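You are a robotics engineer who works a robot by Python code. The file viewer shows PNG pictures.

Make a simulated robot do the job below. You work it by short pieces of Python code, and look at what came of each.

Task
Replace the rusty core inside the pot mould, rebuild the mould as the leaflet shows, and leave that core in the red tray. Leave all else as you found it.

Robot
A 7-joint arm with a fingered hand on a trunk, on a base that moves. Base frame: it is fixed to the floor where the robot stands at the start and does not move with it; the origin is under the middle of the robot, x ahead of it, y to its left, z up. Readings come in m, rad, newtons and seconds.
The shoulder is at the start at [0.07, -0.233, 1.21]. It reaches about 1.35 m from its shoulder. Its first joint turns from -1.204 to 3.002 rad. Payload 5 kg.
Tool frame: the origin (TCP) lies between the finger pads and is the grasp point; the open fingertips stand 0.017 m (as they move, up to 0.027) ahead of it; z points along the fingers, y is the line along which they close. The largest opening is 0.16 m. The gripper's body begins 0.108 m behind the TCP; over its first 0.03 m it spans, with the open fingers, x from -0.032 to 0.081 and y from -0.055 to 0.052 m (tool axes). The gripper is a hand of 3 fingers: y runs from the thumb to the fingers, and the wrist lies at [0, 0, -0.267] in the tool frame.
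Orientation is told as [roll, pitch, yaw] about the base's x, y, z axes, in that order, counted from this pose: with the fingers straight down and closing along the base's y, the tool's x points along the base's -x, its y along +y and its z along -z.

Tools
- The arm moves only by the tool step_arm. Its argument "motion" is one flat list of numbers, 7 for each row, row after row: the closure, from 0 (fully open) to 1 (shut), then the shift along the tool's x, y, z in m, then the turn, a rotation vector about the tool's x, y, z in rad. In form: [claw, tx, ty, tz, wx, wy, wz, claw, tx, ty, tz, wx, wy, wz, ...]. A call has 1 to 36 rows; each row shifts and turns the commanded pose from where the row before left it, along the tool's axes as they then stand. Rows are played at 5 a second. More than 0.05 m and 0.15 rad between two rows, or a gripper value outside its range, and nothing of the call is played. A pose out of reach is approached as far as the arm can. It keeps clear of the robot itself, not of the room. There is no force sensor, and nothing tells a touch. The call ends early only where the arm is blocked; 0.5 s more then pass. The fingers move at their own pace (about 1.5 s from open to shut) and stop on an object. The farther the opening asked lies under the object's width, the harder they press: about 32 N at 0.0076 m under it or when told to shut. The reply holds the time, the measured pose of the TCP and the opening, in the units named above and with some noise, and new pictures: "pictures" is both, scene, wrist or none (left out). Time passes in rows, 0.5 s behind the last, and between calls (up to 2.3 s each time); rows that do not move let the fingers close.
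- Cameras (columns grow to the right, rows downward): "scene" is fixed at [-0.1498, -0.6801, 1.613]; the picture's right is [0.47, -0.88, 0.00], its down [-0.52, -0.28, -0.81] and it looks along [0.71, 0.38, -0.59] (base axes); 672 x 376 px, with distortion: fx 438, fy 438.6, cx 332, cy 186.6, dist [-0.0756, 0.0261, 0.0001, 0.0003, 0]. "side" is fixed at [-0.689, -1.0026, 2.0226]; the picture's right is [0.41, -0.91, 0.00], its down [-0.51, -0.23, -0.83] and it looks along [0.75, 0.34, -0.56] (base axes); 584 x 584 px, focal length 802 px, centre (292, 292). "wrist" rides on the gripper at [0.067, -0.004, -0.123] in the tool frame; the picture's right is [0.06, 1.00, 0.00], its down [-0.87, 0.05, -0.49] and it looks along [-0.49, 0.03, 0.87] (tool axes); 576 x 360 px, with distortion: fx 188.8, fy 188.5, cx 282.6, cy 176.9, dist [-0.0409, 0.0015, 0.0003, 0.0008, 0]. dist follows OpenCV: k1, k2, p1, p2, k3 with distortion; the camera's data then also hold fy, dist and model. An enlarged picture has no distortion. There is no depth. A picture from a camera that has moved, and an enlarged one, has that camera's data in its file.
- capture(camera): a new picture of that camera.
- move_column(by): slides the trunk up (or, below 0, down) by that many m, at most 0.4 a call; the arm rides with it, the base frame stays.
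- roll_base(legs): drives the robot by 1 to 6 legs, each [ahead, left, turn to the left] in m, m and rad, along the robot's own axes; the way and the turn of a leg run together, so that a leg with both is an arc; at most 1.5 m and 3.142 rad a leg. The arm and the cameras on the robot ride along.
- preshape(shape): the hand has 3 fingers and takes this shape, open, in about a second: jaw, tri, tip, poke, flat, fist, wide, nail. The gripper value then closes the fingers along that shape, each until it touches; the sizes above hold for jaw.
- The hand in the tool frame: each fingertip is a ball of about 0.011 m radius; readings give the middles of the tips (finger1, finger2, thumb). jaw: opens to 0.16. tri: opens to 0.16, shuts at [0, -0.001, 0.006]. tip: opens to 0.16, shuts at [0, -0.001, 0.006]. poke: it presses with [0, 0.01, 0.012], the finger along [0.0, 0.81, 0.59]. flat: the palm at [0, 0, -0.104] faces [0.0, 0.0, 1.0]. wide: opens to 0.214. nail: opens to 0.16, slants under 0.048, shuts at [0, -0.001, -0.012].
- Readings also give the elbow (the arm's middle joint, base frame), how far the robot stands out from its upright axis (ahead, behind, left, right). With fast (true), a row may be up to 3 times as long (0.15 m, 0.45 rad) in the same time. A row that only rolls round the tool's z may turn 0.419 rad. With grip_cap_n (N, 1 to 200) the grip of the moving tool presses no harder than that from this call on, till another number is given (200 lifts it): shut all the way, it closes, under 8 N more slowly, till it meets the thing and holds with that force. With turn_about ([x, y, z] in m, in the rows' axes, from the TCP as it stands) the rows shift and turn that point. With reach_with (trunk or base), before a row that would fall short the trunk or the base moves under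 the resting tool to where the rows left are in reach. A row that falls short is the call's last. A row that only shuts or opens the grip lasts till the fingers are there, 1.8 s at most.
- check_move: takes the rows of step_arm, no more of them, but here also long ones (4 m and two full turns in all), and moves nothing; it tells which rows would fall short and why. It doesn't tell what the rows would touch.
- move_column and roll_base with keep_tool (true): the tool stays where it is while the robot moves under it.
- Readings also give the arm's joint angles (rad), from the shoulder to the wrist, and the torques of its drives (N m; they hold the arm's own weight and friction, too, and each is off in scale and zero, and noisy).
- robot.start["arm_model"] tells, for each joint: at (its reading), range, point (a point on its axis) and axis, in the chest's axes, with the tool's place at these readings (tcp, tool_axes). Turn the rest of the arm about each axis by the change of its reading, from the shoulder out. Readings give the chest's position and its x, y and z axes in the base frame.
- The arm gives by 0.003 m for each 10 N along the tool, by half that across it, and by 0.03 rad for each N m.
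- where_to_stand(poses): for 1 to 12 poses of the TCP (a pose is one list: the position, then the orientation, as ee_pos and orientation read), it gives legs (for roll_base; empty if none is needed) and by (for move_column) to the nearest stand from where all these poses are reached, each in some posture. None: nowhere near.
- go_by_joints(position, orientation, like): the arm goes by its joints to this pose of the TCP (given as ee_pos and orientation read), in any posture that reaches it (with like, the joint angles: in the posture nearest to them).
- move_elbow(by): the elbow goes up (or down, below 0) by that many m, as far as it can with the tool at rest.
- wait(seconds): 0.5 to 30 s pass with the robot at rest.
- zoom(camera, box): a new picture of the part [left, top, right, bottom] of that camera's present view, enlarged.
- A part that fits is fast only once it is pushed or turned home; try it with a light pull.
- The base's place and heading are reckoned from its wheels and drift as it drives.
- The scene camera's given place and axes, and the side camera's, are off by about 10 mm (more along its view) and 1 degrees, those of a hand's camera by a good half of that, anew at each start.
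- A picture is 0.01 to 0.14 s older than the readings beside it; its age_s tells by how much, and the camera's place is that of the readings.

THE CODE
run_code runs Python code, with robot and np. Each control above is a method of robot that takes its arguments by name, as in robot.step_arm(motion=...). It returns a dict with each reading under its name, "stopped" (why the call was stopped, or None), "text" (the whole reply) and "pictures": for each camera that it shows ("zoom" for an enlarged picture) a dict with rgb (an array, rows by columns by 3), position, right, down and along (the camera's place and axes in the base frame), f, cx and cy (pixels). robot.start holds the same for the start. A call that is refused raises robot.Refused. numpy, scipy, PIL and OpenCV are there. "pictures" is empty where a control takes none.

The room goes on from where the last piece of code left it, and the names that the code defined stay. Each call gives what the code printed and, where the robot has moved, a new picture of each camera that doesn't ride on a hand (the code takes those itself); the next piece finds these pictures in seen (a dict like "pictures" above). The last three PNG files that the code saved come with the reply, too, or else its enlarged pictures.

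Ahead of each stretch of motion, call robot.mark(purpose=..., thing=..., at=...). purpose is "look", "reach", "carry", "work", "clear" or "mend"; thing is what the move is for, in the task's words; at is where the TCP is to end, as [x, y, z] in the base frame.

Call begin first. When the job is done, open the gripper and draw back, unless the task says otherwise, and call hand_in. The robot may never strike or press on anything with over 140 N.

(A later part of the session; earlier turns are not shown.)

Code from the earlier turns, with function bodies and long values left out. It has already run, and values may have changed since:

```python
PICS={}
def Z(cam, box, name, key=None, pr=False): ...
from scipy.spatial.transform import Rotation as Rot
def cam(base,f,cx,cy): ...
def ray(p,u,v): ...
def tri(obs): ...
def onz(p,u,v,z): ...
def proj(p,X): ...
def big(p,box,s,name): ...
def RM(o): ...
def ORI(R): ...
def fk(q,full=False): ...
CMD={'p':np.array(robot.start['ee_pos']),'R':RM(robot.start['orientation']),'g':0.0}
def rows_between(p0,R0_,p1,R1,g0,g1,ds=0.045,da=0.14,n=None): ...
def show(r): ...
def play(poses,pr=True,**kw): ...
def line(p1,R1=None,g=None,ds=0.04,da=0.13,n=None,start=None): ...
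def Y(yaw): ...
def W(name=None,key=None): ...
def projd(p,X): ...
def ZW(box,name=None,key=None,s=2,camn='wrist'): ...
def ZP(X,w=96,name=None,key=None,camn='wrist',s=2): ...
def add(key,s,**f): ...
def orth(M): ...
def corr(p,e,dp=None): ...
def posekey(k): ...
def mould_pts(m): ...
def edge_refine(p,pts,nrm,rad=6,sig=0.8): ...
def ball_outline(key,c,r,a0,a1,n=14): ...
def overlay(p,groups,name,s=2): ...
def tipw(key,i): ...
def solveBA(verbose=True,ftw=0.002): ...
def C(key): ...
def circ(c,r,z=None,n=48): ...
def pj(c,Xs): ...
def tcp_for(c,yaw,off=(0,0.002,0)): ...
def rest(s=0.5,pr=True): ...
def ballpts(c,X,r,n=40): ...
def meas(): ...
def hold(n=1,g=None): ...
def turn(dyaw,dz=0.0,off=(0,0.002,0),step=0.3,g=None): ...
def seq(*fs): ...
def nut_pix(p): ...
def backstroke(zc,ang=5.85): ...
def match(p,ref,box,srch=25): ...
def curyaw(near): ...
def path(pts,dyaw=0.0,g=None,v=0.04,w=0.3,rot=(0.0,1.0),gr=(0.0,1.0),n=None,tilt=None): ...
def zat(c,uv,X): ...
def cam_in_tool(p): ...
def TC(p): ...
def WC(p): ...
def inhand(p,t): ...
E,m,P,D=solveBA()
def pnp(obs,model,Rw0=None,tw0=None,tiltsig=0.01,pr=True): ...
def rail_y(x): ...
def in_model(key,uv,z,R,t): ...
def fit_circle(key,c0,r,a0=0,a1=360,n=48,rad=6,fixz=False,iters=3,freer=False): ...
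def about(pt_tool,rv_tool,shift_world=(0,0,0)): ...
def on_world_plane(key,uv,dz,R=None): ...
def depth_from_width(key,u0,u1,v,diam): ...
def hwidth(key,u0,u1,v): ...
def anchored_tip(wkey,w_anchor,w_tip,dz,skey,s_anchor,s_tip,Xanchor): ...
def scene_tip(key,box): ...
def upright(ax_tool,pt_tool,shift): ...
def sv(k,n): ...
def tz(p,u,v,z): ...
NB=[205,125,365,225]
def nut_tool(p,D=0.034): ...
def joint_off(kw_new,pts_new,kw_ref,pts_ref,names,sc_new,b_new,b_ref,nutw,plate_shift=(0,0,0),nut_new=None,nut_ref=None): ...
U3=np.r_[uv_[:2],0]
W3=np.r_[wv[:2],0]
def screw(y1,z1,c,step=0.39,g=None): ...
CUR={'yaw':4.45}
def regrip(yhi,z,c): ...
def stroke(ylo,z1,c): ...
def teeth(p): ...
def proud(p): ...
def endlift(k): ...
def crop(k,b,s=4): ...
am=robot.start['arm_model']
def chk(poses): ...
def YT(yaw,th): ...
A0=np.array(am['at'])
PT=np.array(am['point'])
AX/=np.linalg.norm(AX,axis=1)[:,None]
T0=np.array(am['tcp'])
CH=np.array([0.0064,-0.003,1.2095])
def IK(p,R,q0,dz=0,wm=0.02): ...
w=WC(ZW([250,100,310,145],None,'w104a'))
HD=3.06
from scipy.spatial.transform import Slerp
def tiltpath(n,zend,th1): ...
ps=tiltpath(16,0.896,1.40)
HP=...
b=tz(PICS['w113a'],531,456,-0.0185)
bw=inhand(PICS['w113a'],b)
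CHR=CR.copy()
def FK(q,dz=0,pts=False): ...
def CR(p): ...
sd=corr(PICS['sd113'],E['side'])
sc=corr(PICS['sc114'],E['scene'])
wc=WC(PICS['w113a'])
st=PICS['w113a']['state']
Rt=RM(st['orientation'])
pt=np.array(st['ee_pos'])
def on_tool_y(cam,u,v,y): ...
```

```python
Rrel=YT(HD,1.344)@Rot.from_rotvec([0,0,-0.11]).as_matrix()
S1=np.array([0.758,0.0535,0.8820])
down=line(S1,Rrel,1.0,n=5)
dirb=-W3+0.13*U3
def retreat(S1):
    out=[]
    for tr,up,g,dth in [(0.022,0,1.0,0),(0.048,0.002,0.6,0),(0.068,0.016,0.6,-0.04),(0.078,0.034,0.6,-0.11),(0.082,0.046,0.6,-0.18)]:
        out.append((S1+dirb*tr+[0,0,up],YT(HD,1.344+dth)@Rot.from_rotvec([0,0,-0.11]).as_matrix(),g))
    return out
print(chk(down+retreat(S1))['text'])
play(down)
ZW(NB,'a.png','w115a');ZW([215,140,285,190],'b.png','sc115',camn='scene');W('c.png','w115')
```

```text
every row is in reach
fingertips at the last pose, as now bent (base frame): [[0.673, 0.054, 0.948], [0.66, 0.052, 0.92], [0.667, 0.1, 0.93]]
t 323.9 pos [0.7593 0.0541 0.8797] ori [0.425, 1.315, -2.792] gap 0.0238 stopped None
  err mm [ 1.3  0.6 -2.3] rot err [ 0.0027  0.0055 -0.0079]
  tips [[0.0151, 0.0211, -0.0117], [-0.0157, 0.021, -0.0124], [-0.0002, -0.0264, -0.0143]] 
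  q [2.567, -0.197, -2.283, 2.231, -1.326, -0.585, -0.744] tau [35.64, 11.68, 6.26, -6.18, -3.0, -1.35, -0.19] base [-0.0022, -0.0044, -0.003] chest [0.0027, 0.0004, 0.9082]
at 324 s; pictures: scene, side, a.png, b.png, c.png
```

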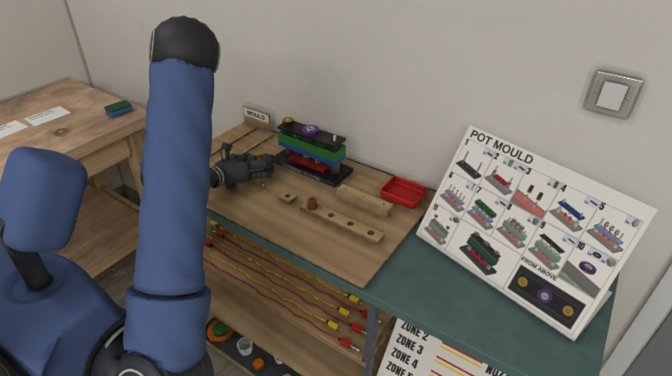

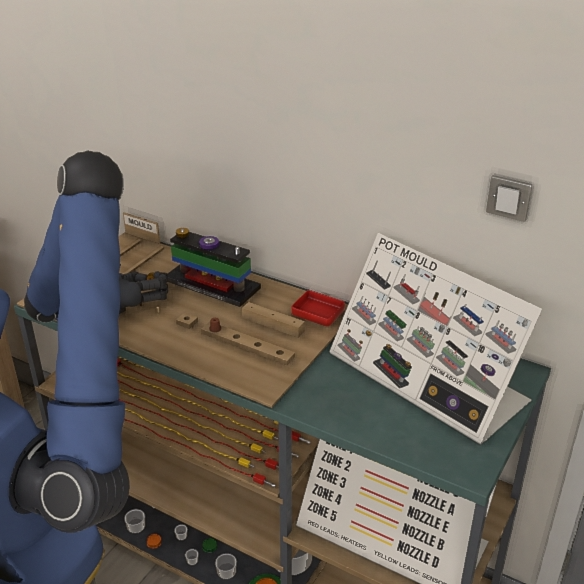

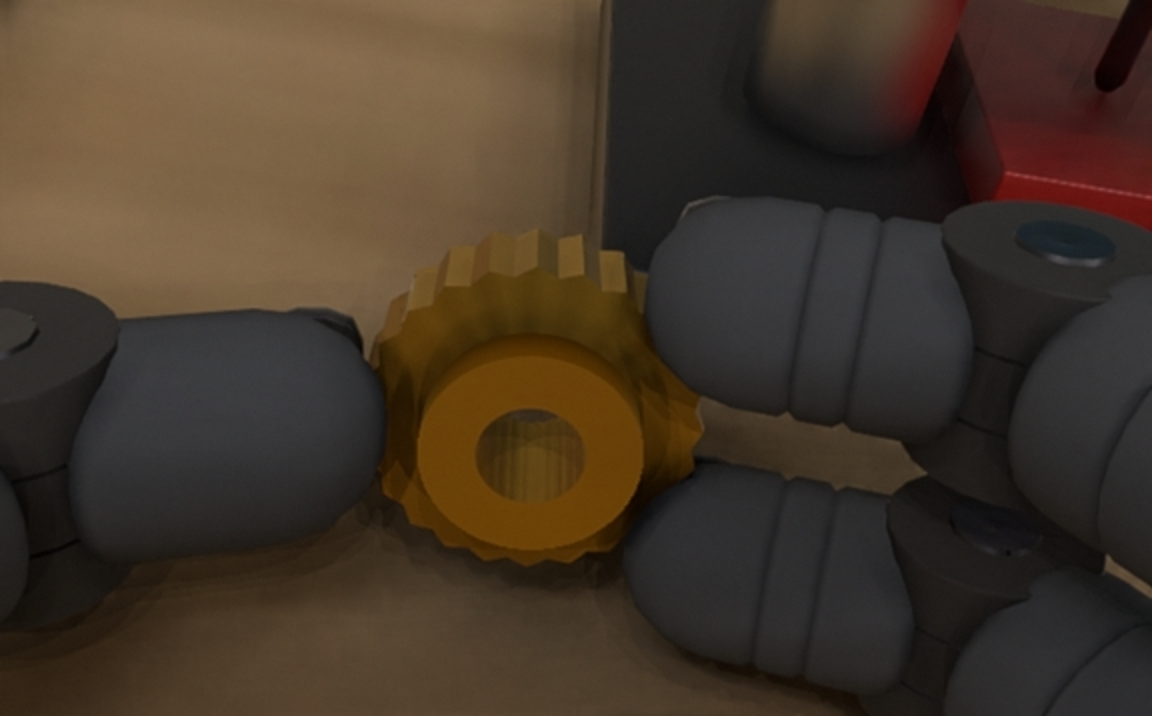

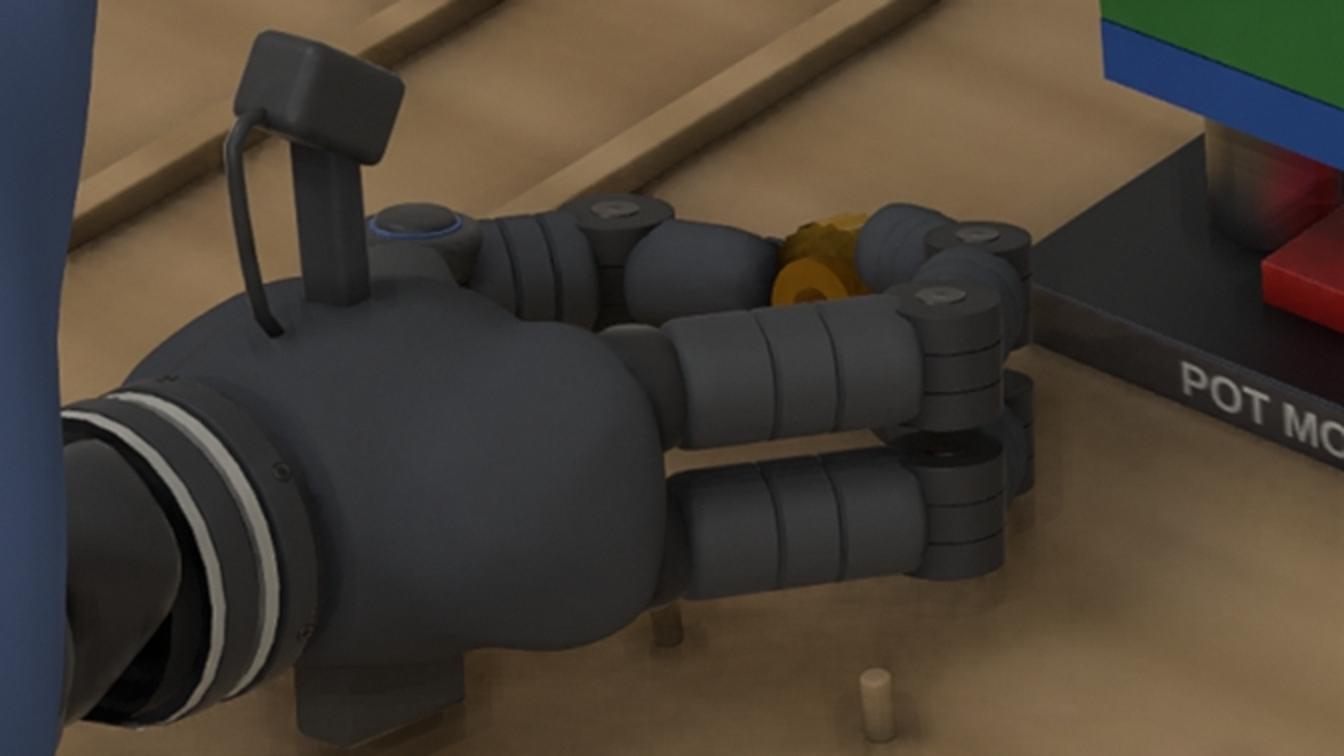

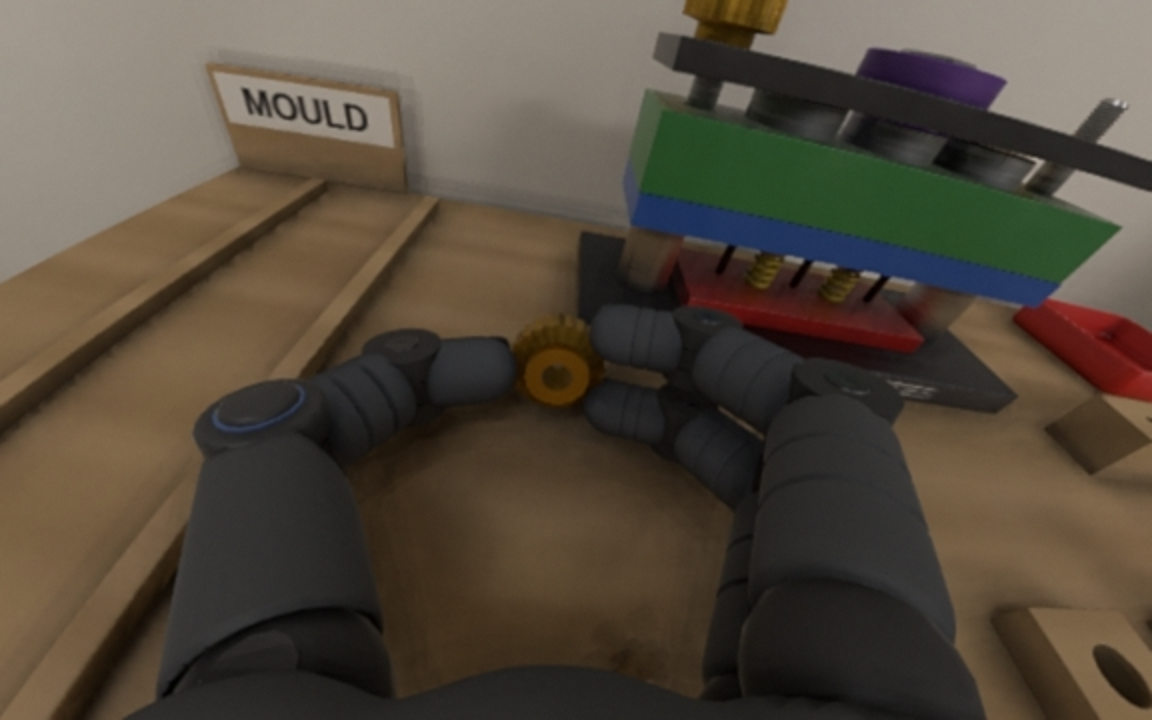

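```python
rp=[(p+[0,0,0.002],R,max(g,0.69)) for p,R,g in retreat(S1)]
play(rp);rest(0.5)
W('a.png','w116');ZW([215,140,285,190],'b.png','sc116',camn='scene');ZW([95,250,185,340],'c.png','sd116',camn='side')
```

```text
t 325.8 pos [0.6775 0.0716 0.93  ] ori [0.245, 1.145, -2.961] gap 0.0489 stopped None
  err mm [-0.1 -1.2  0. ] rot err [ 0.0005  0.0054 -0.0068]
  tips [[0.0148, 0.0354, -0.0115], [-0.0146, 0.0347, -0.0107], [0.0001, -0.0371, -0.0123]] 
  q [2.697, -0.061, -2.07, 2.295, -1.269, -0.295, -0.897] tau [28.64, 10.82, 5.32, -8.69, -2.48, -1.56, -0.22] base [-0.0022, -0.0044, -0.003] chest [0.0029, -0.0002, 0.9096]
t 326.3 pos [0.678  0.0716 0.9297] ori [0.247, 1.145, -2.961] gap 0.0489 stopped None
  err mm [ 0.4 -1.2 -0.3] rot err [-0.0003  0.0053 -0.0086]
  tips [[0.0148, 0.0354, -0.0115], [-0.0146, 0.0347, -0.0107], [0.0001, -0.0371, -0.0123]] 
  q [2.695, -0.061, -2.07, 2.293, -1.269, -0.295, -0.899] tau [28.67, 10.7, 5.56, -8.78, -2.69, -1.42, -0.21] base [-0.0022, -0.0044, -0.003] chest [0.003, -0.0002, 0.9095]
at 326 s; pictures: scene, side, a.png, b.png, c.png
```

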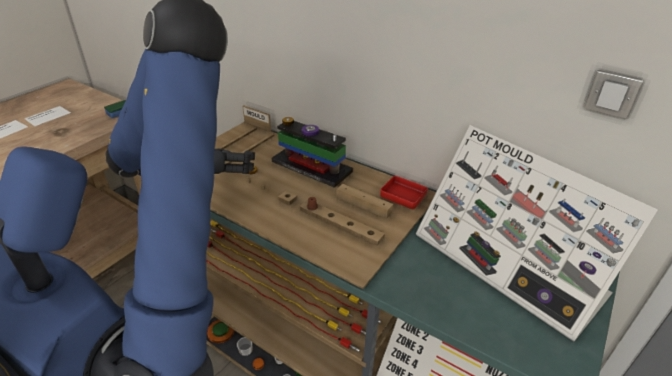

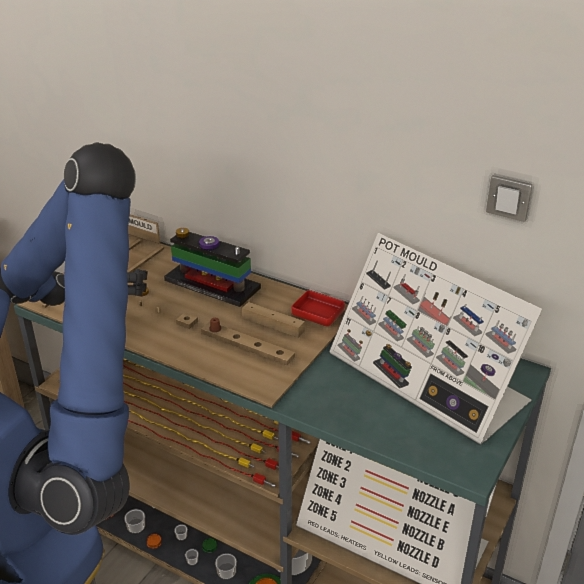

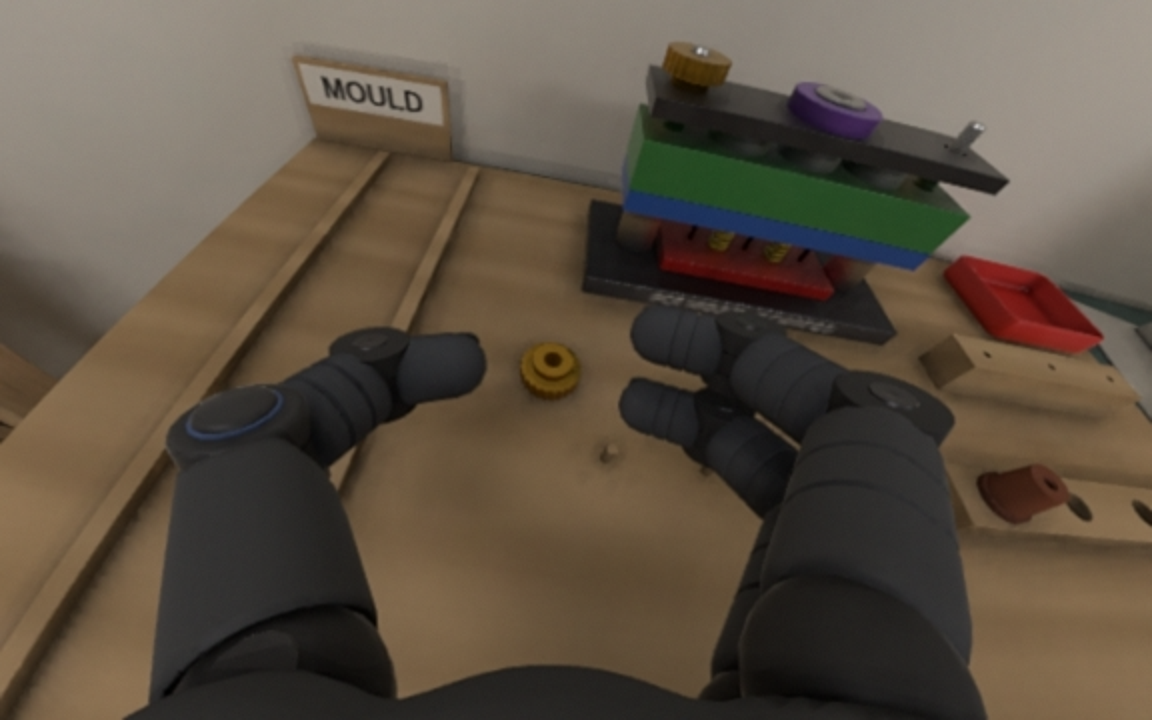

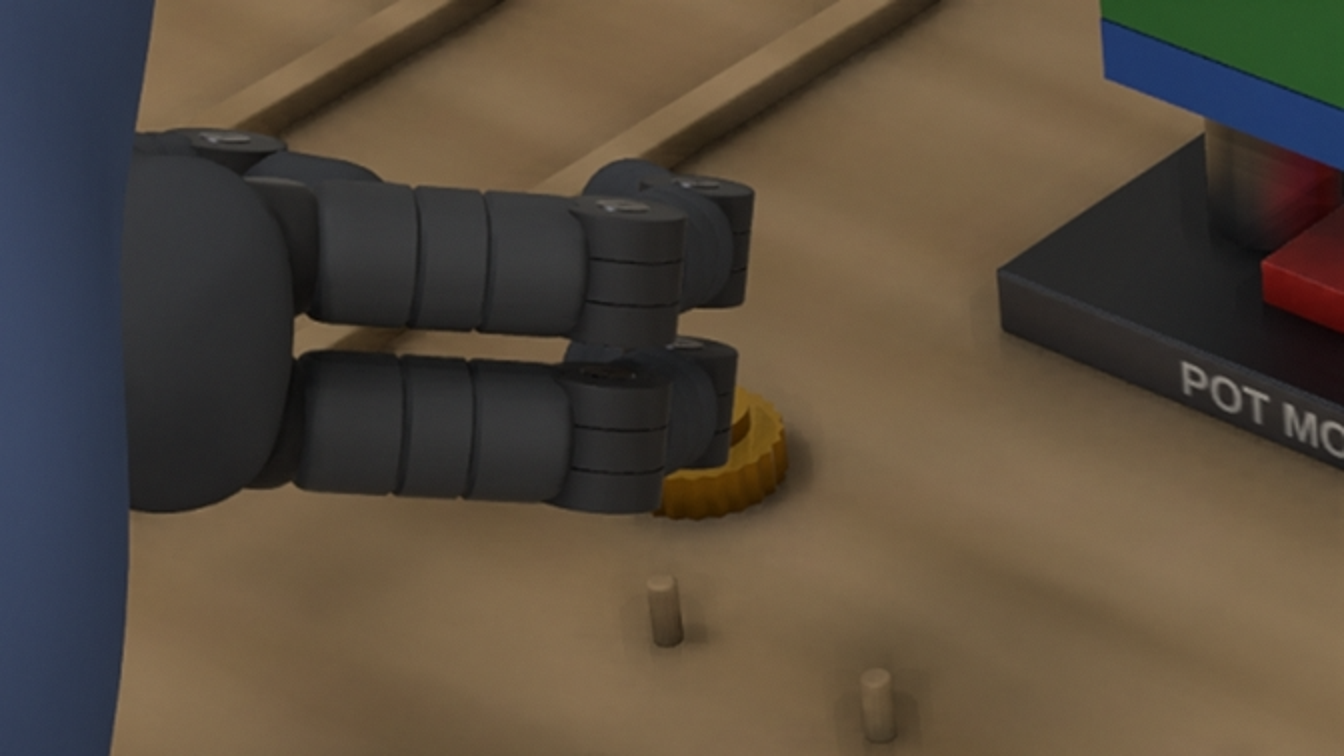

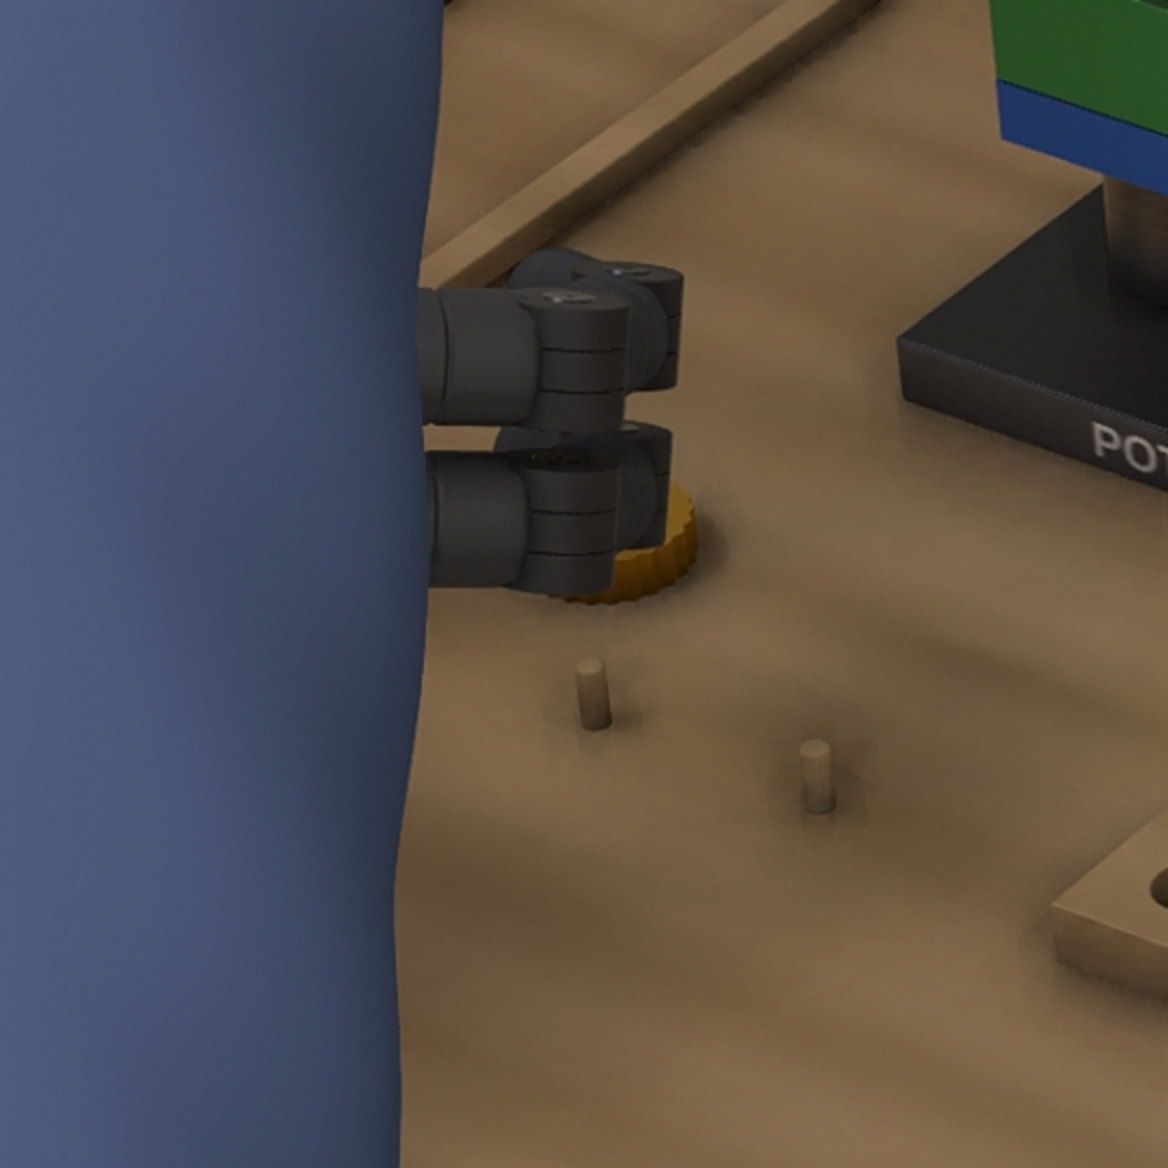

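```python
p=ZW([255,165,297,205],'a.png','w116a');wc=WC(p)
im=p['rgb'];print(im.shape)
sv('w116a','a.png')
```

```text
(358, 576, 3)
at 326 s; pictures: a.png
```

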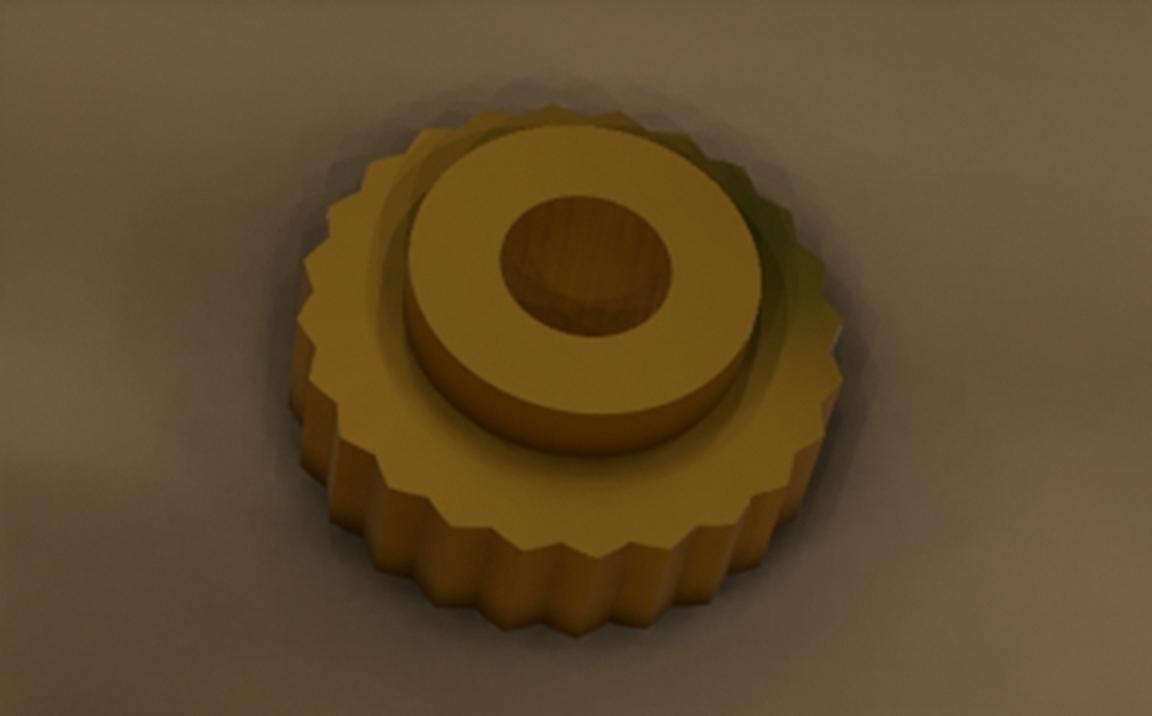

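```python
n1=onz(wc,586/2,267/2,0.873);print(n1)
YP=3.2;RP=Y(YP)@Rot.from_rotvec([-0.02,0,0]).as_matrix()
tgt=np.r_[n1[:2],0.868]-Y(YP)@np.array([-0.005,0.001,0])
def blend(pts,R1,g,n,rot=(0,1)):
    ps=path(pts,g=g,n=n);sl=Slerp([0,1],Rot.from_matrix([CMD['R'],R1]));ease=lambda s:0.35*s+0.65*(3*s*s-2*s**3)
    return [(p,sl(ease(np.clip(((i+1)/n-rot[0])/(rot[1]-rot[0]),0,1))).as_matrix(),gg) for i,(p,_,gg) in enumerate(ps)]
ps=blend([tgt+[-0.008,0,0.06],tgt+[0,0,0.025],tgt],RP,0.72,14,rot=(0,0.8))
print(chk(ps)['text'].split('\n')[0]);print(np.array([p for p,_,_ in ps]).round(3))
play(ps);CUR['yaw']=YP
ZW(NB,'a.png','w117a');W('b.png','w117')
```

```text
[0.7141 0.0659 0.873 ]
every row is in reach
[[0.681 0.072 0.93 ]
 [0.685 0.072 0.929]
 [0.691 0.071 0.928]
 [0.697 0.07  0.927]
 [0.704 0.068 0.924]
 [0.711 0.068 0.919]
 [0.715 0.067 0.912]
 [0.716 0.067 0.904]
 [0.718 0.067 0.896]
 [0.718 0.067 0.888]
 [0.719 0.067 0.881]
 [0.719 0.067 0.876]
 [0.719 0.067 0.871]
 [0.719 0.067 0.868]]
t 330.2 pos [0.7201 0.0676 0.8679] ori [0.019, -0.005, -3.088] gap 0.0433 stopped None
  err mm [ 1.1  0.5 -0.1] rot err [ 0.0007  0.0051 -0.0049]
  tips [[0.0152, 0.0319, -0.0122], [-0.0155, 0.0317, -0.0121], [0.0002, -0.0346, -0.0127]] 
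  q [2.407, 0.145, -2.096, 1.674, -1.136, 0.782, -1.726] tau [46.23, 4.07, 12.29, -11.51, -0.42, -0.28, -0.16] base [-0.0022, -0.0044, -0.003] chest [0.0037, -0.0014, 0.9099]
at 330 s; pictures: scene, side, a.png, b.png
```

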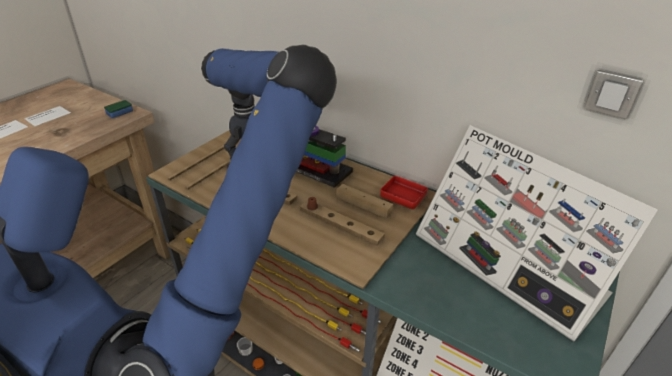

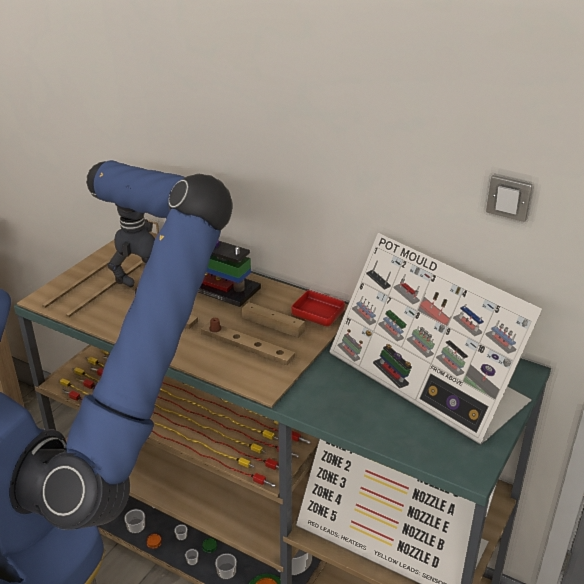

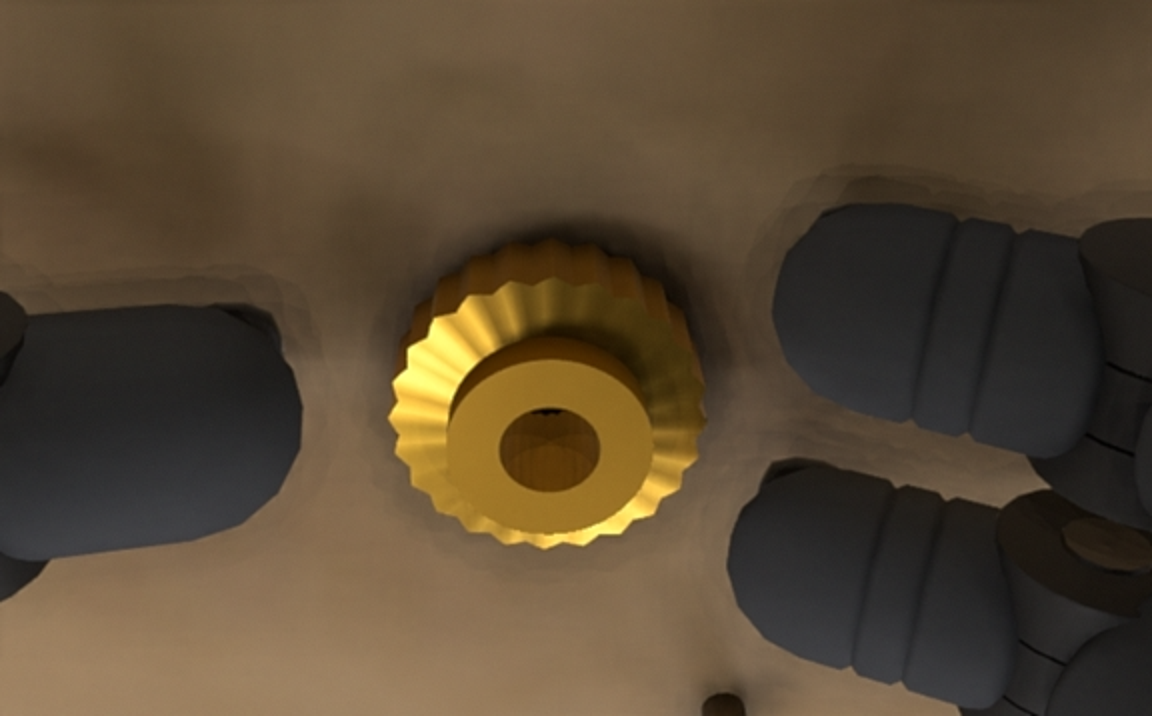

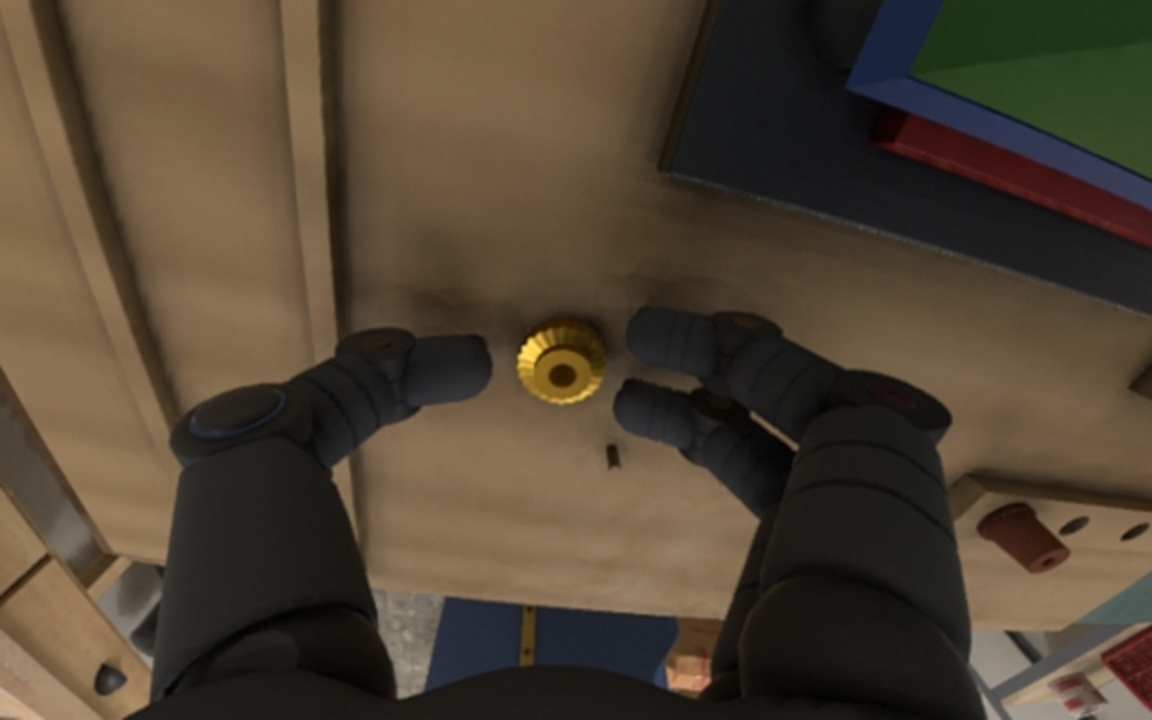

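```python
t=tz(PICS['w117a'],550,449,-0.0084);print('nut in tool',t, 'earlier centred grip',tz(PICS['w111a'],532,461,-0.0194))
pc=CMD['p']+CMD['R']@np.array([t[0]+0.0052,t[1]-0.0005,0])
ps=[(np.array([pc[0],pc[1],z]),CMD['R'],g) for z,g in ((0.8635,0.73),(0.860,0.75),(0.8575,0.76),(0.8562,0.76))]
play(ps,grip_cap_n=8)
play(hold(4,1.0),grip_cap_n=8)
ZW(NB,'a.png','w118a')
```

```text
nut in tool [-0.0058  0.0021 -0.0084] earlier centred grip [-0.0002  0.     -0.0194]
t 331.4 pos [0.7188 0.0657 0.8576] ori [0.018, -0.003, -3.089] gap 0.04 stopped None
  err mm [0.3 0.1 1.4] rot err [ 0.0018  0.0031 -0.0059]
  tips [[0.0152, 0.0304, -0.0123], [-0.0148, 0.029, -0.0123], [0.0002, -0.0304, -0.0137]] 
  q [2.395, 0.152, -2.096, 1.688, -1.127, 0.761, -1.714] tau [44.26, 2.21, 11.26, -9.23, 0.0, -0.73, -0.25] base [-0.0022, -0.0044, -0.003] chest [0.0033, -0.0015, 0.91]
t 332.7 pos [0.7202 0.0654 0.8574] ori [0.018, -0.003, -3.089] gap 0.025 stopped None
  err mm [ 1.7 -0.2  1.2] rot err [ 0.0018  0.0031 -0.0059]
  tips [[0.0151, 0.016, -0.0128], [-0.0149, 0.0247, -0.0121], [0.0001, -0.0282, -0.014]] 
  q [2.395, 0.152, -2.096, 1.686, -1.127, 0.763, -1.716] tau [43.66, 1.24, 11.82, -9.78, 0.31, -0.3, -0.14] base [-0.0022, -0.0044, -0.003] chest [0.0034, -0.0016, 0.91]
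at 333 s; pictures: scene, side, a.png
```

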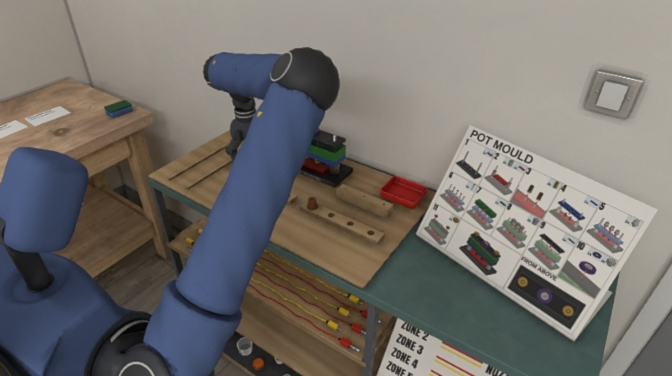

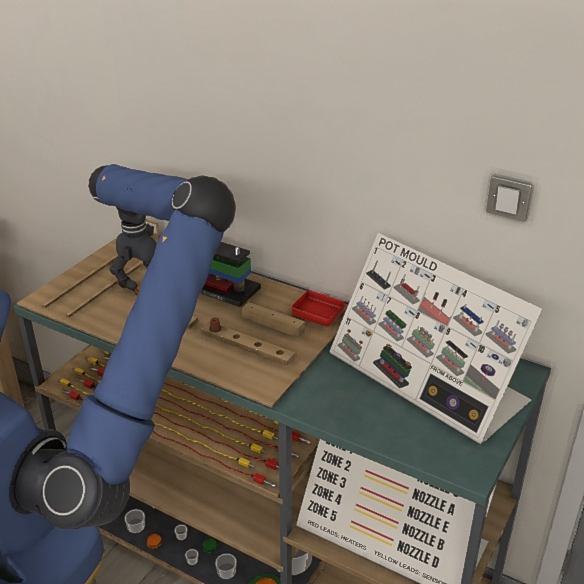

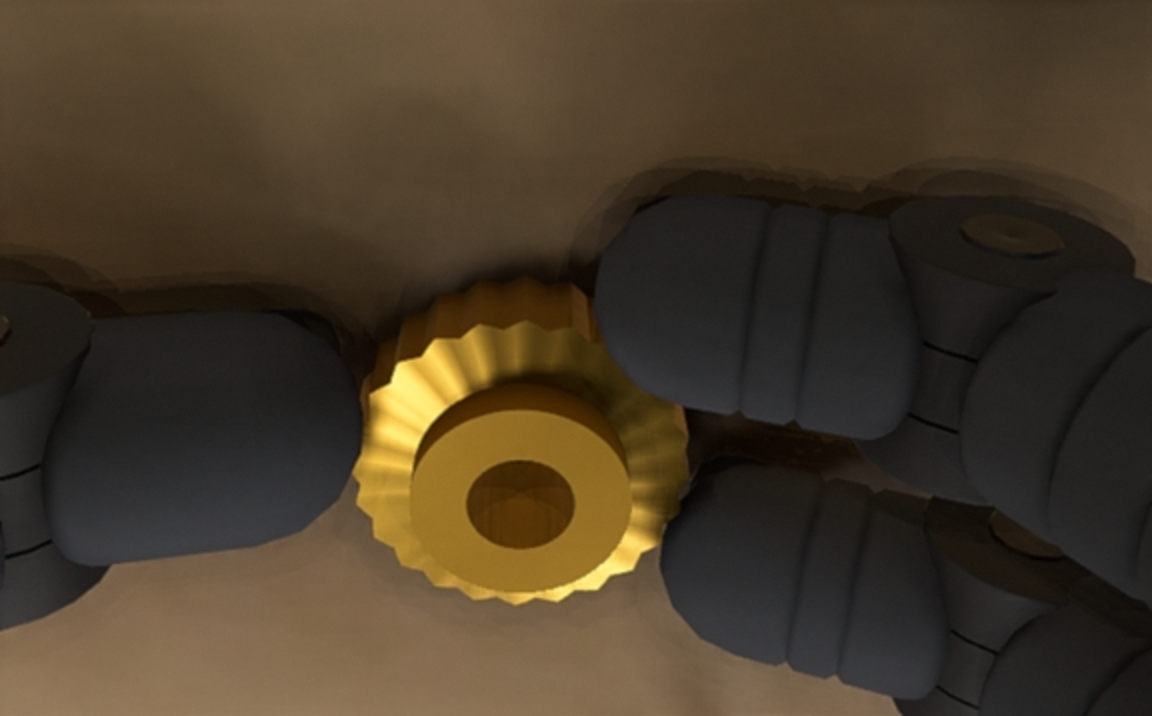

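```python
Rrel=YT(HD,1.345)@Rot.from_rotvec([0,0,-0.14]).as_matrix()
S2=np.array([0.738,0.050,0.888]);p0=CMD['p'].copy()
up=[(p0+[0,0,dz],CMD['R'],1.0) for dz in (0.003,0.008)]
ps=seq(lambda:up,lambda:blend([p0+[0.003,-0.004,0.028],S2+[-0.005,0.003,0.006],S2],Rrel,1.0,14))
print(chk(ps)['text'].split('\n')[0])
for p,R,g in ps:
    X=p+HP@R.T;print(p.round(3),'lowest',(X[:,2].min()-0.012-0.858).round(4),end=' | ')
play(ps,grip_cap_n=6);CUR['yaw']=HD
ZW(NB,'a.png','w119a');ZW([215,140,285,190],'b.png','sc119',camn='scene')
```

```text
every row is in reach
[0.719 0.066 0.859] lowest 0.0017 | [0.719 0.066 0.864] lowest 0.0067 | [0.719 0.065 0.866] lowest 0.0076 | [0.719 0.065 0.868] lowest 0.0088 | [0.72  0.064 0.87 ] lowest 0.0102 | [0.72  0.063 0.874] lowest 0.0118 | [0.721 0.063 0.877] lowest 0.0134 | [0.722 0.061 0.881] lowest 0.015 | [0.724 0.06  0.884] lowest 0.0163 | [0.726 0.059 0.887] lowest 0.0173 | [0.728 0.057 0.89 ] lowest 0.0176 | [0.731 0.055 0.891] lowest 0.0171 | [0.733 0.053 0.891] lowest 0.0155 | [0.736 0.052 0.89 ] lowest 0.0132 | [0.737 0.051 0.889] lowest 0.0107 | [0.738 0.05  0.888] lowest 0.0088 | t 336.4 pos [0.7397 0.0494 0.8868] ori [0.53, 1.302, -2.682] gap 0.021 stopped None
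  err mm [ 1.7 -0.6 -1.2] rot err [ 0.0017  0.0052 -0.0064]
  tips [[0.0157, 0.0151, -0.0119], [-0.0149, 0.0247, -0.0121], [-0.0002, -0.0248, -0.0135]] 
  q [2.581, -0.19, -2.25, 2.274, -1.367, -0.572, -0.737] tau [35.02, 12.3, 5.09, -6.13, -3.32, -1.35, -0.2] base [-0.0022, -0.0044, -0.003] chest [0.0029, -0.001, 0.9095]
at 336 s; pictures: scene, side, a.png, b.png
```

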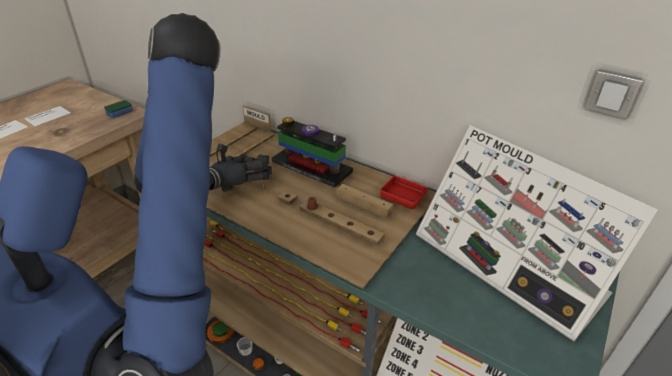

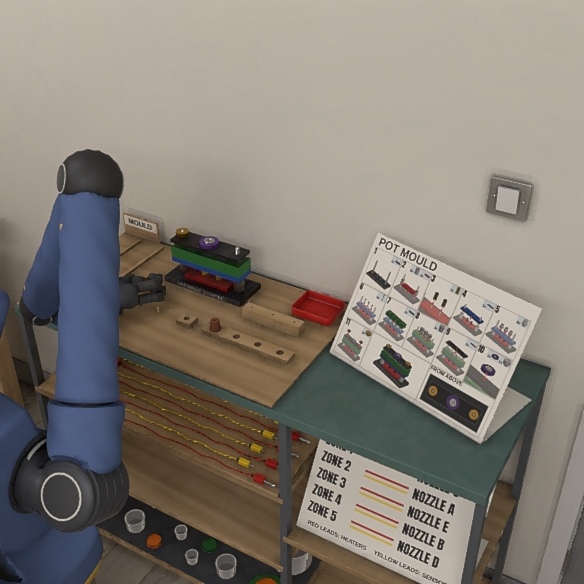

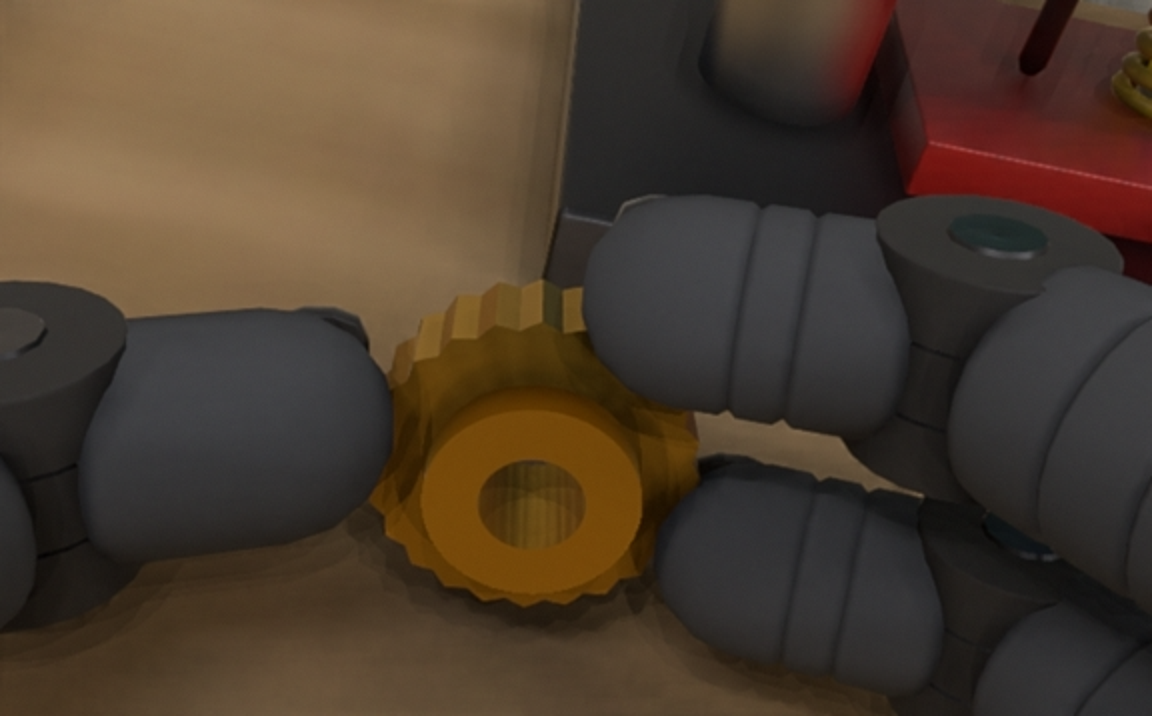

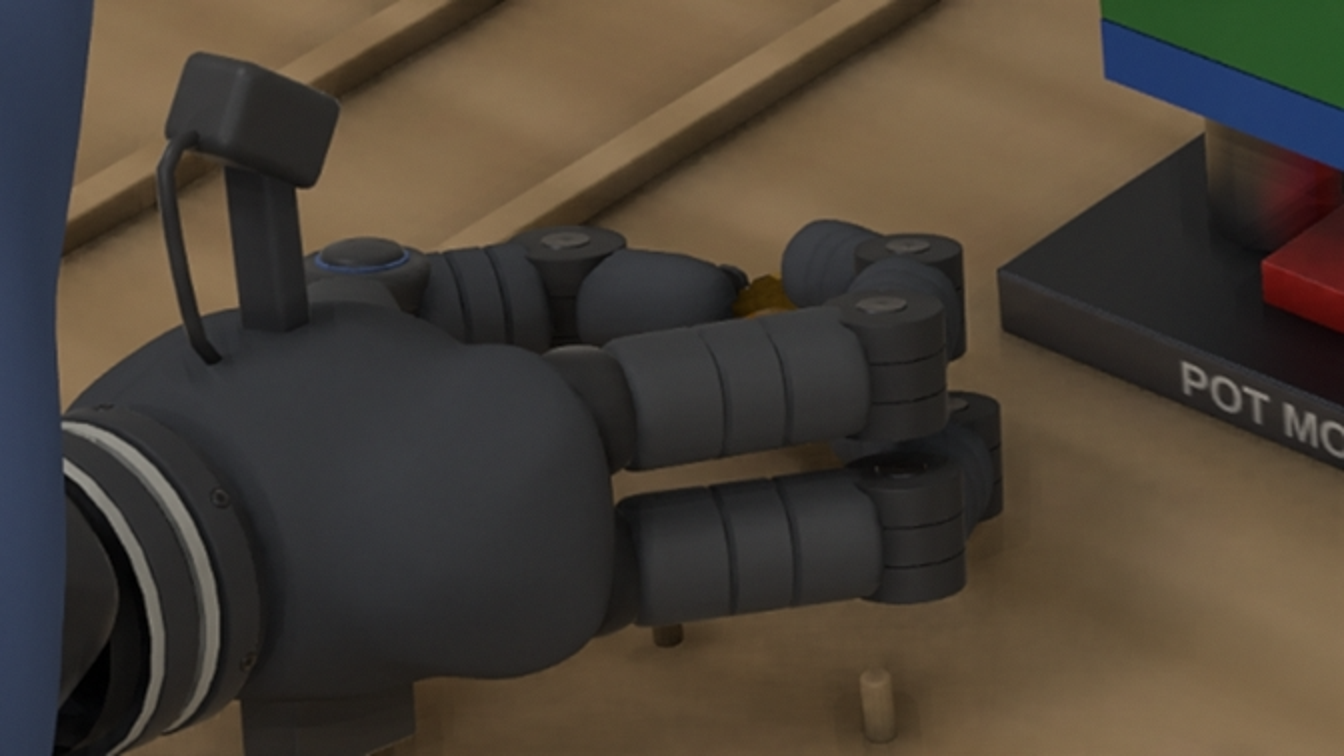

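```python
p0=CMD['p'].copy()
ps=[(np.r_[p0[:2],z]-W3*b,CMD['R'],1.0) for z,b in ((0.885,0),(0.882,0),(0.8795,0),(0.878,0.0005),(0.877,0.0015))]
play(ps)
ZW(NB,'a.png','w120a');ZW([215,140,285,190],'b.png','sc120',camn='scene')
```

```text
t 337.5 pos [0.7392 0.0493 0.8795] ori [0.537, 1.305, -2.676] gap 0.0217 stopped None
  err mm [ 2.7 -0.9  2.5] rot err [ 0.0014  0.0017 -0.0071]
  tips [[0.0152, 0.0168, -0.0117], [-0.015, 0.0238, -0.0115], [-0.0002, -0.0254, -0.013]] 
  q [2.571, -0.208, -2.262, 2.274, -1.372, -0.579, -0.712] tau [25.72, 9.73, 5.41, -1.91, 0.49, 0.1, -0.11] base [-0.0022, -0.0044, -0.003] chest [0.0029, -0.0014, 0.9094]
at 338 s; pictures: scene, side, a.png, b.png
```

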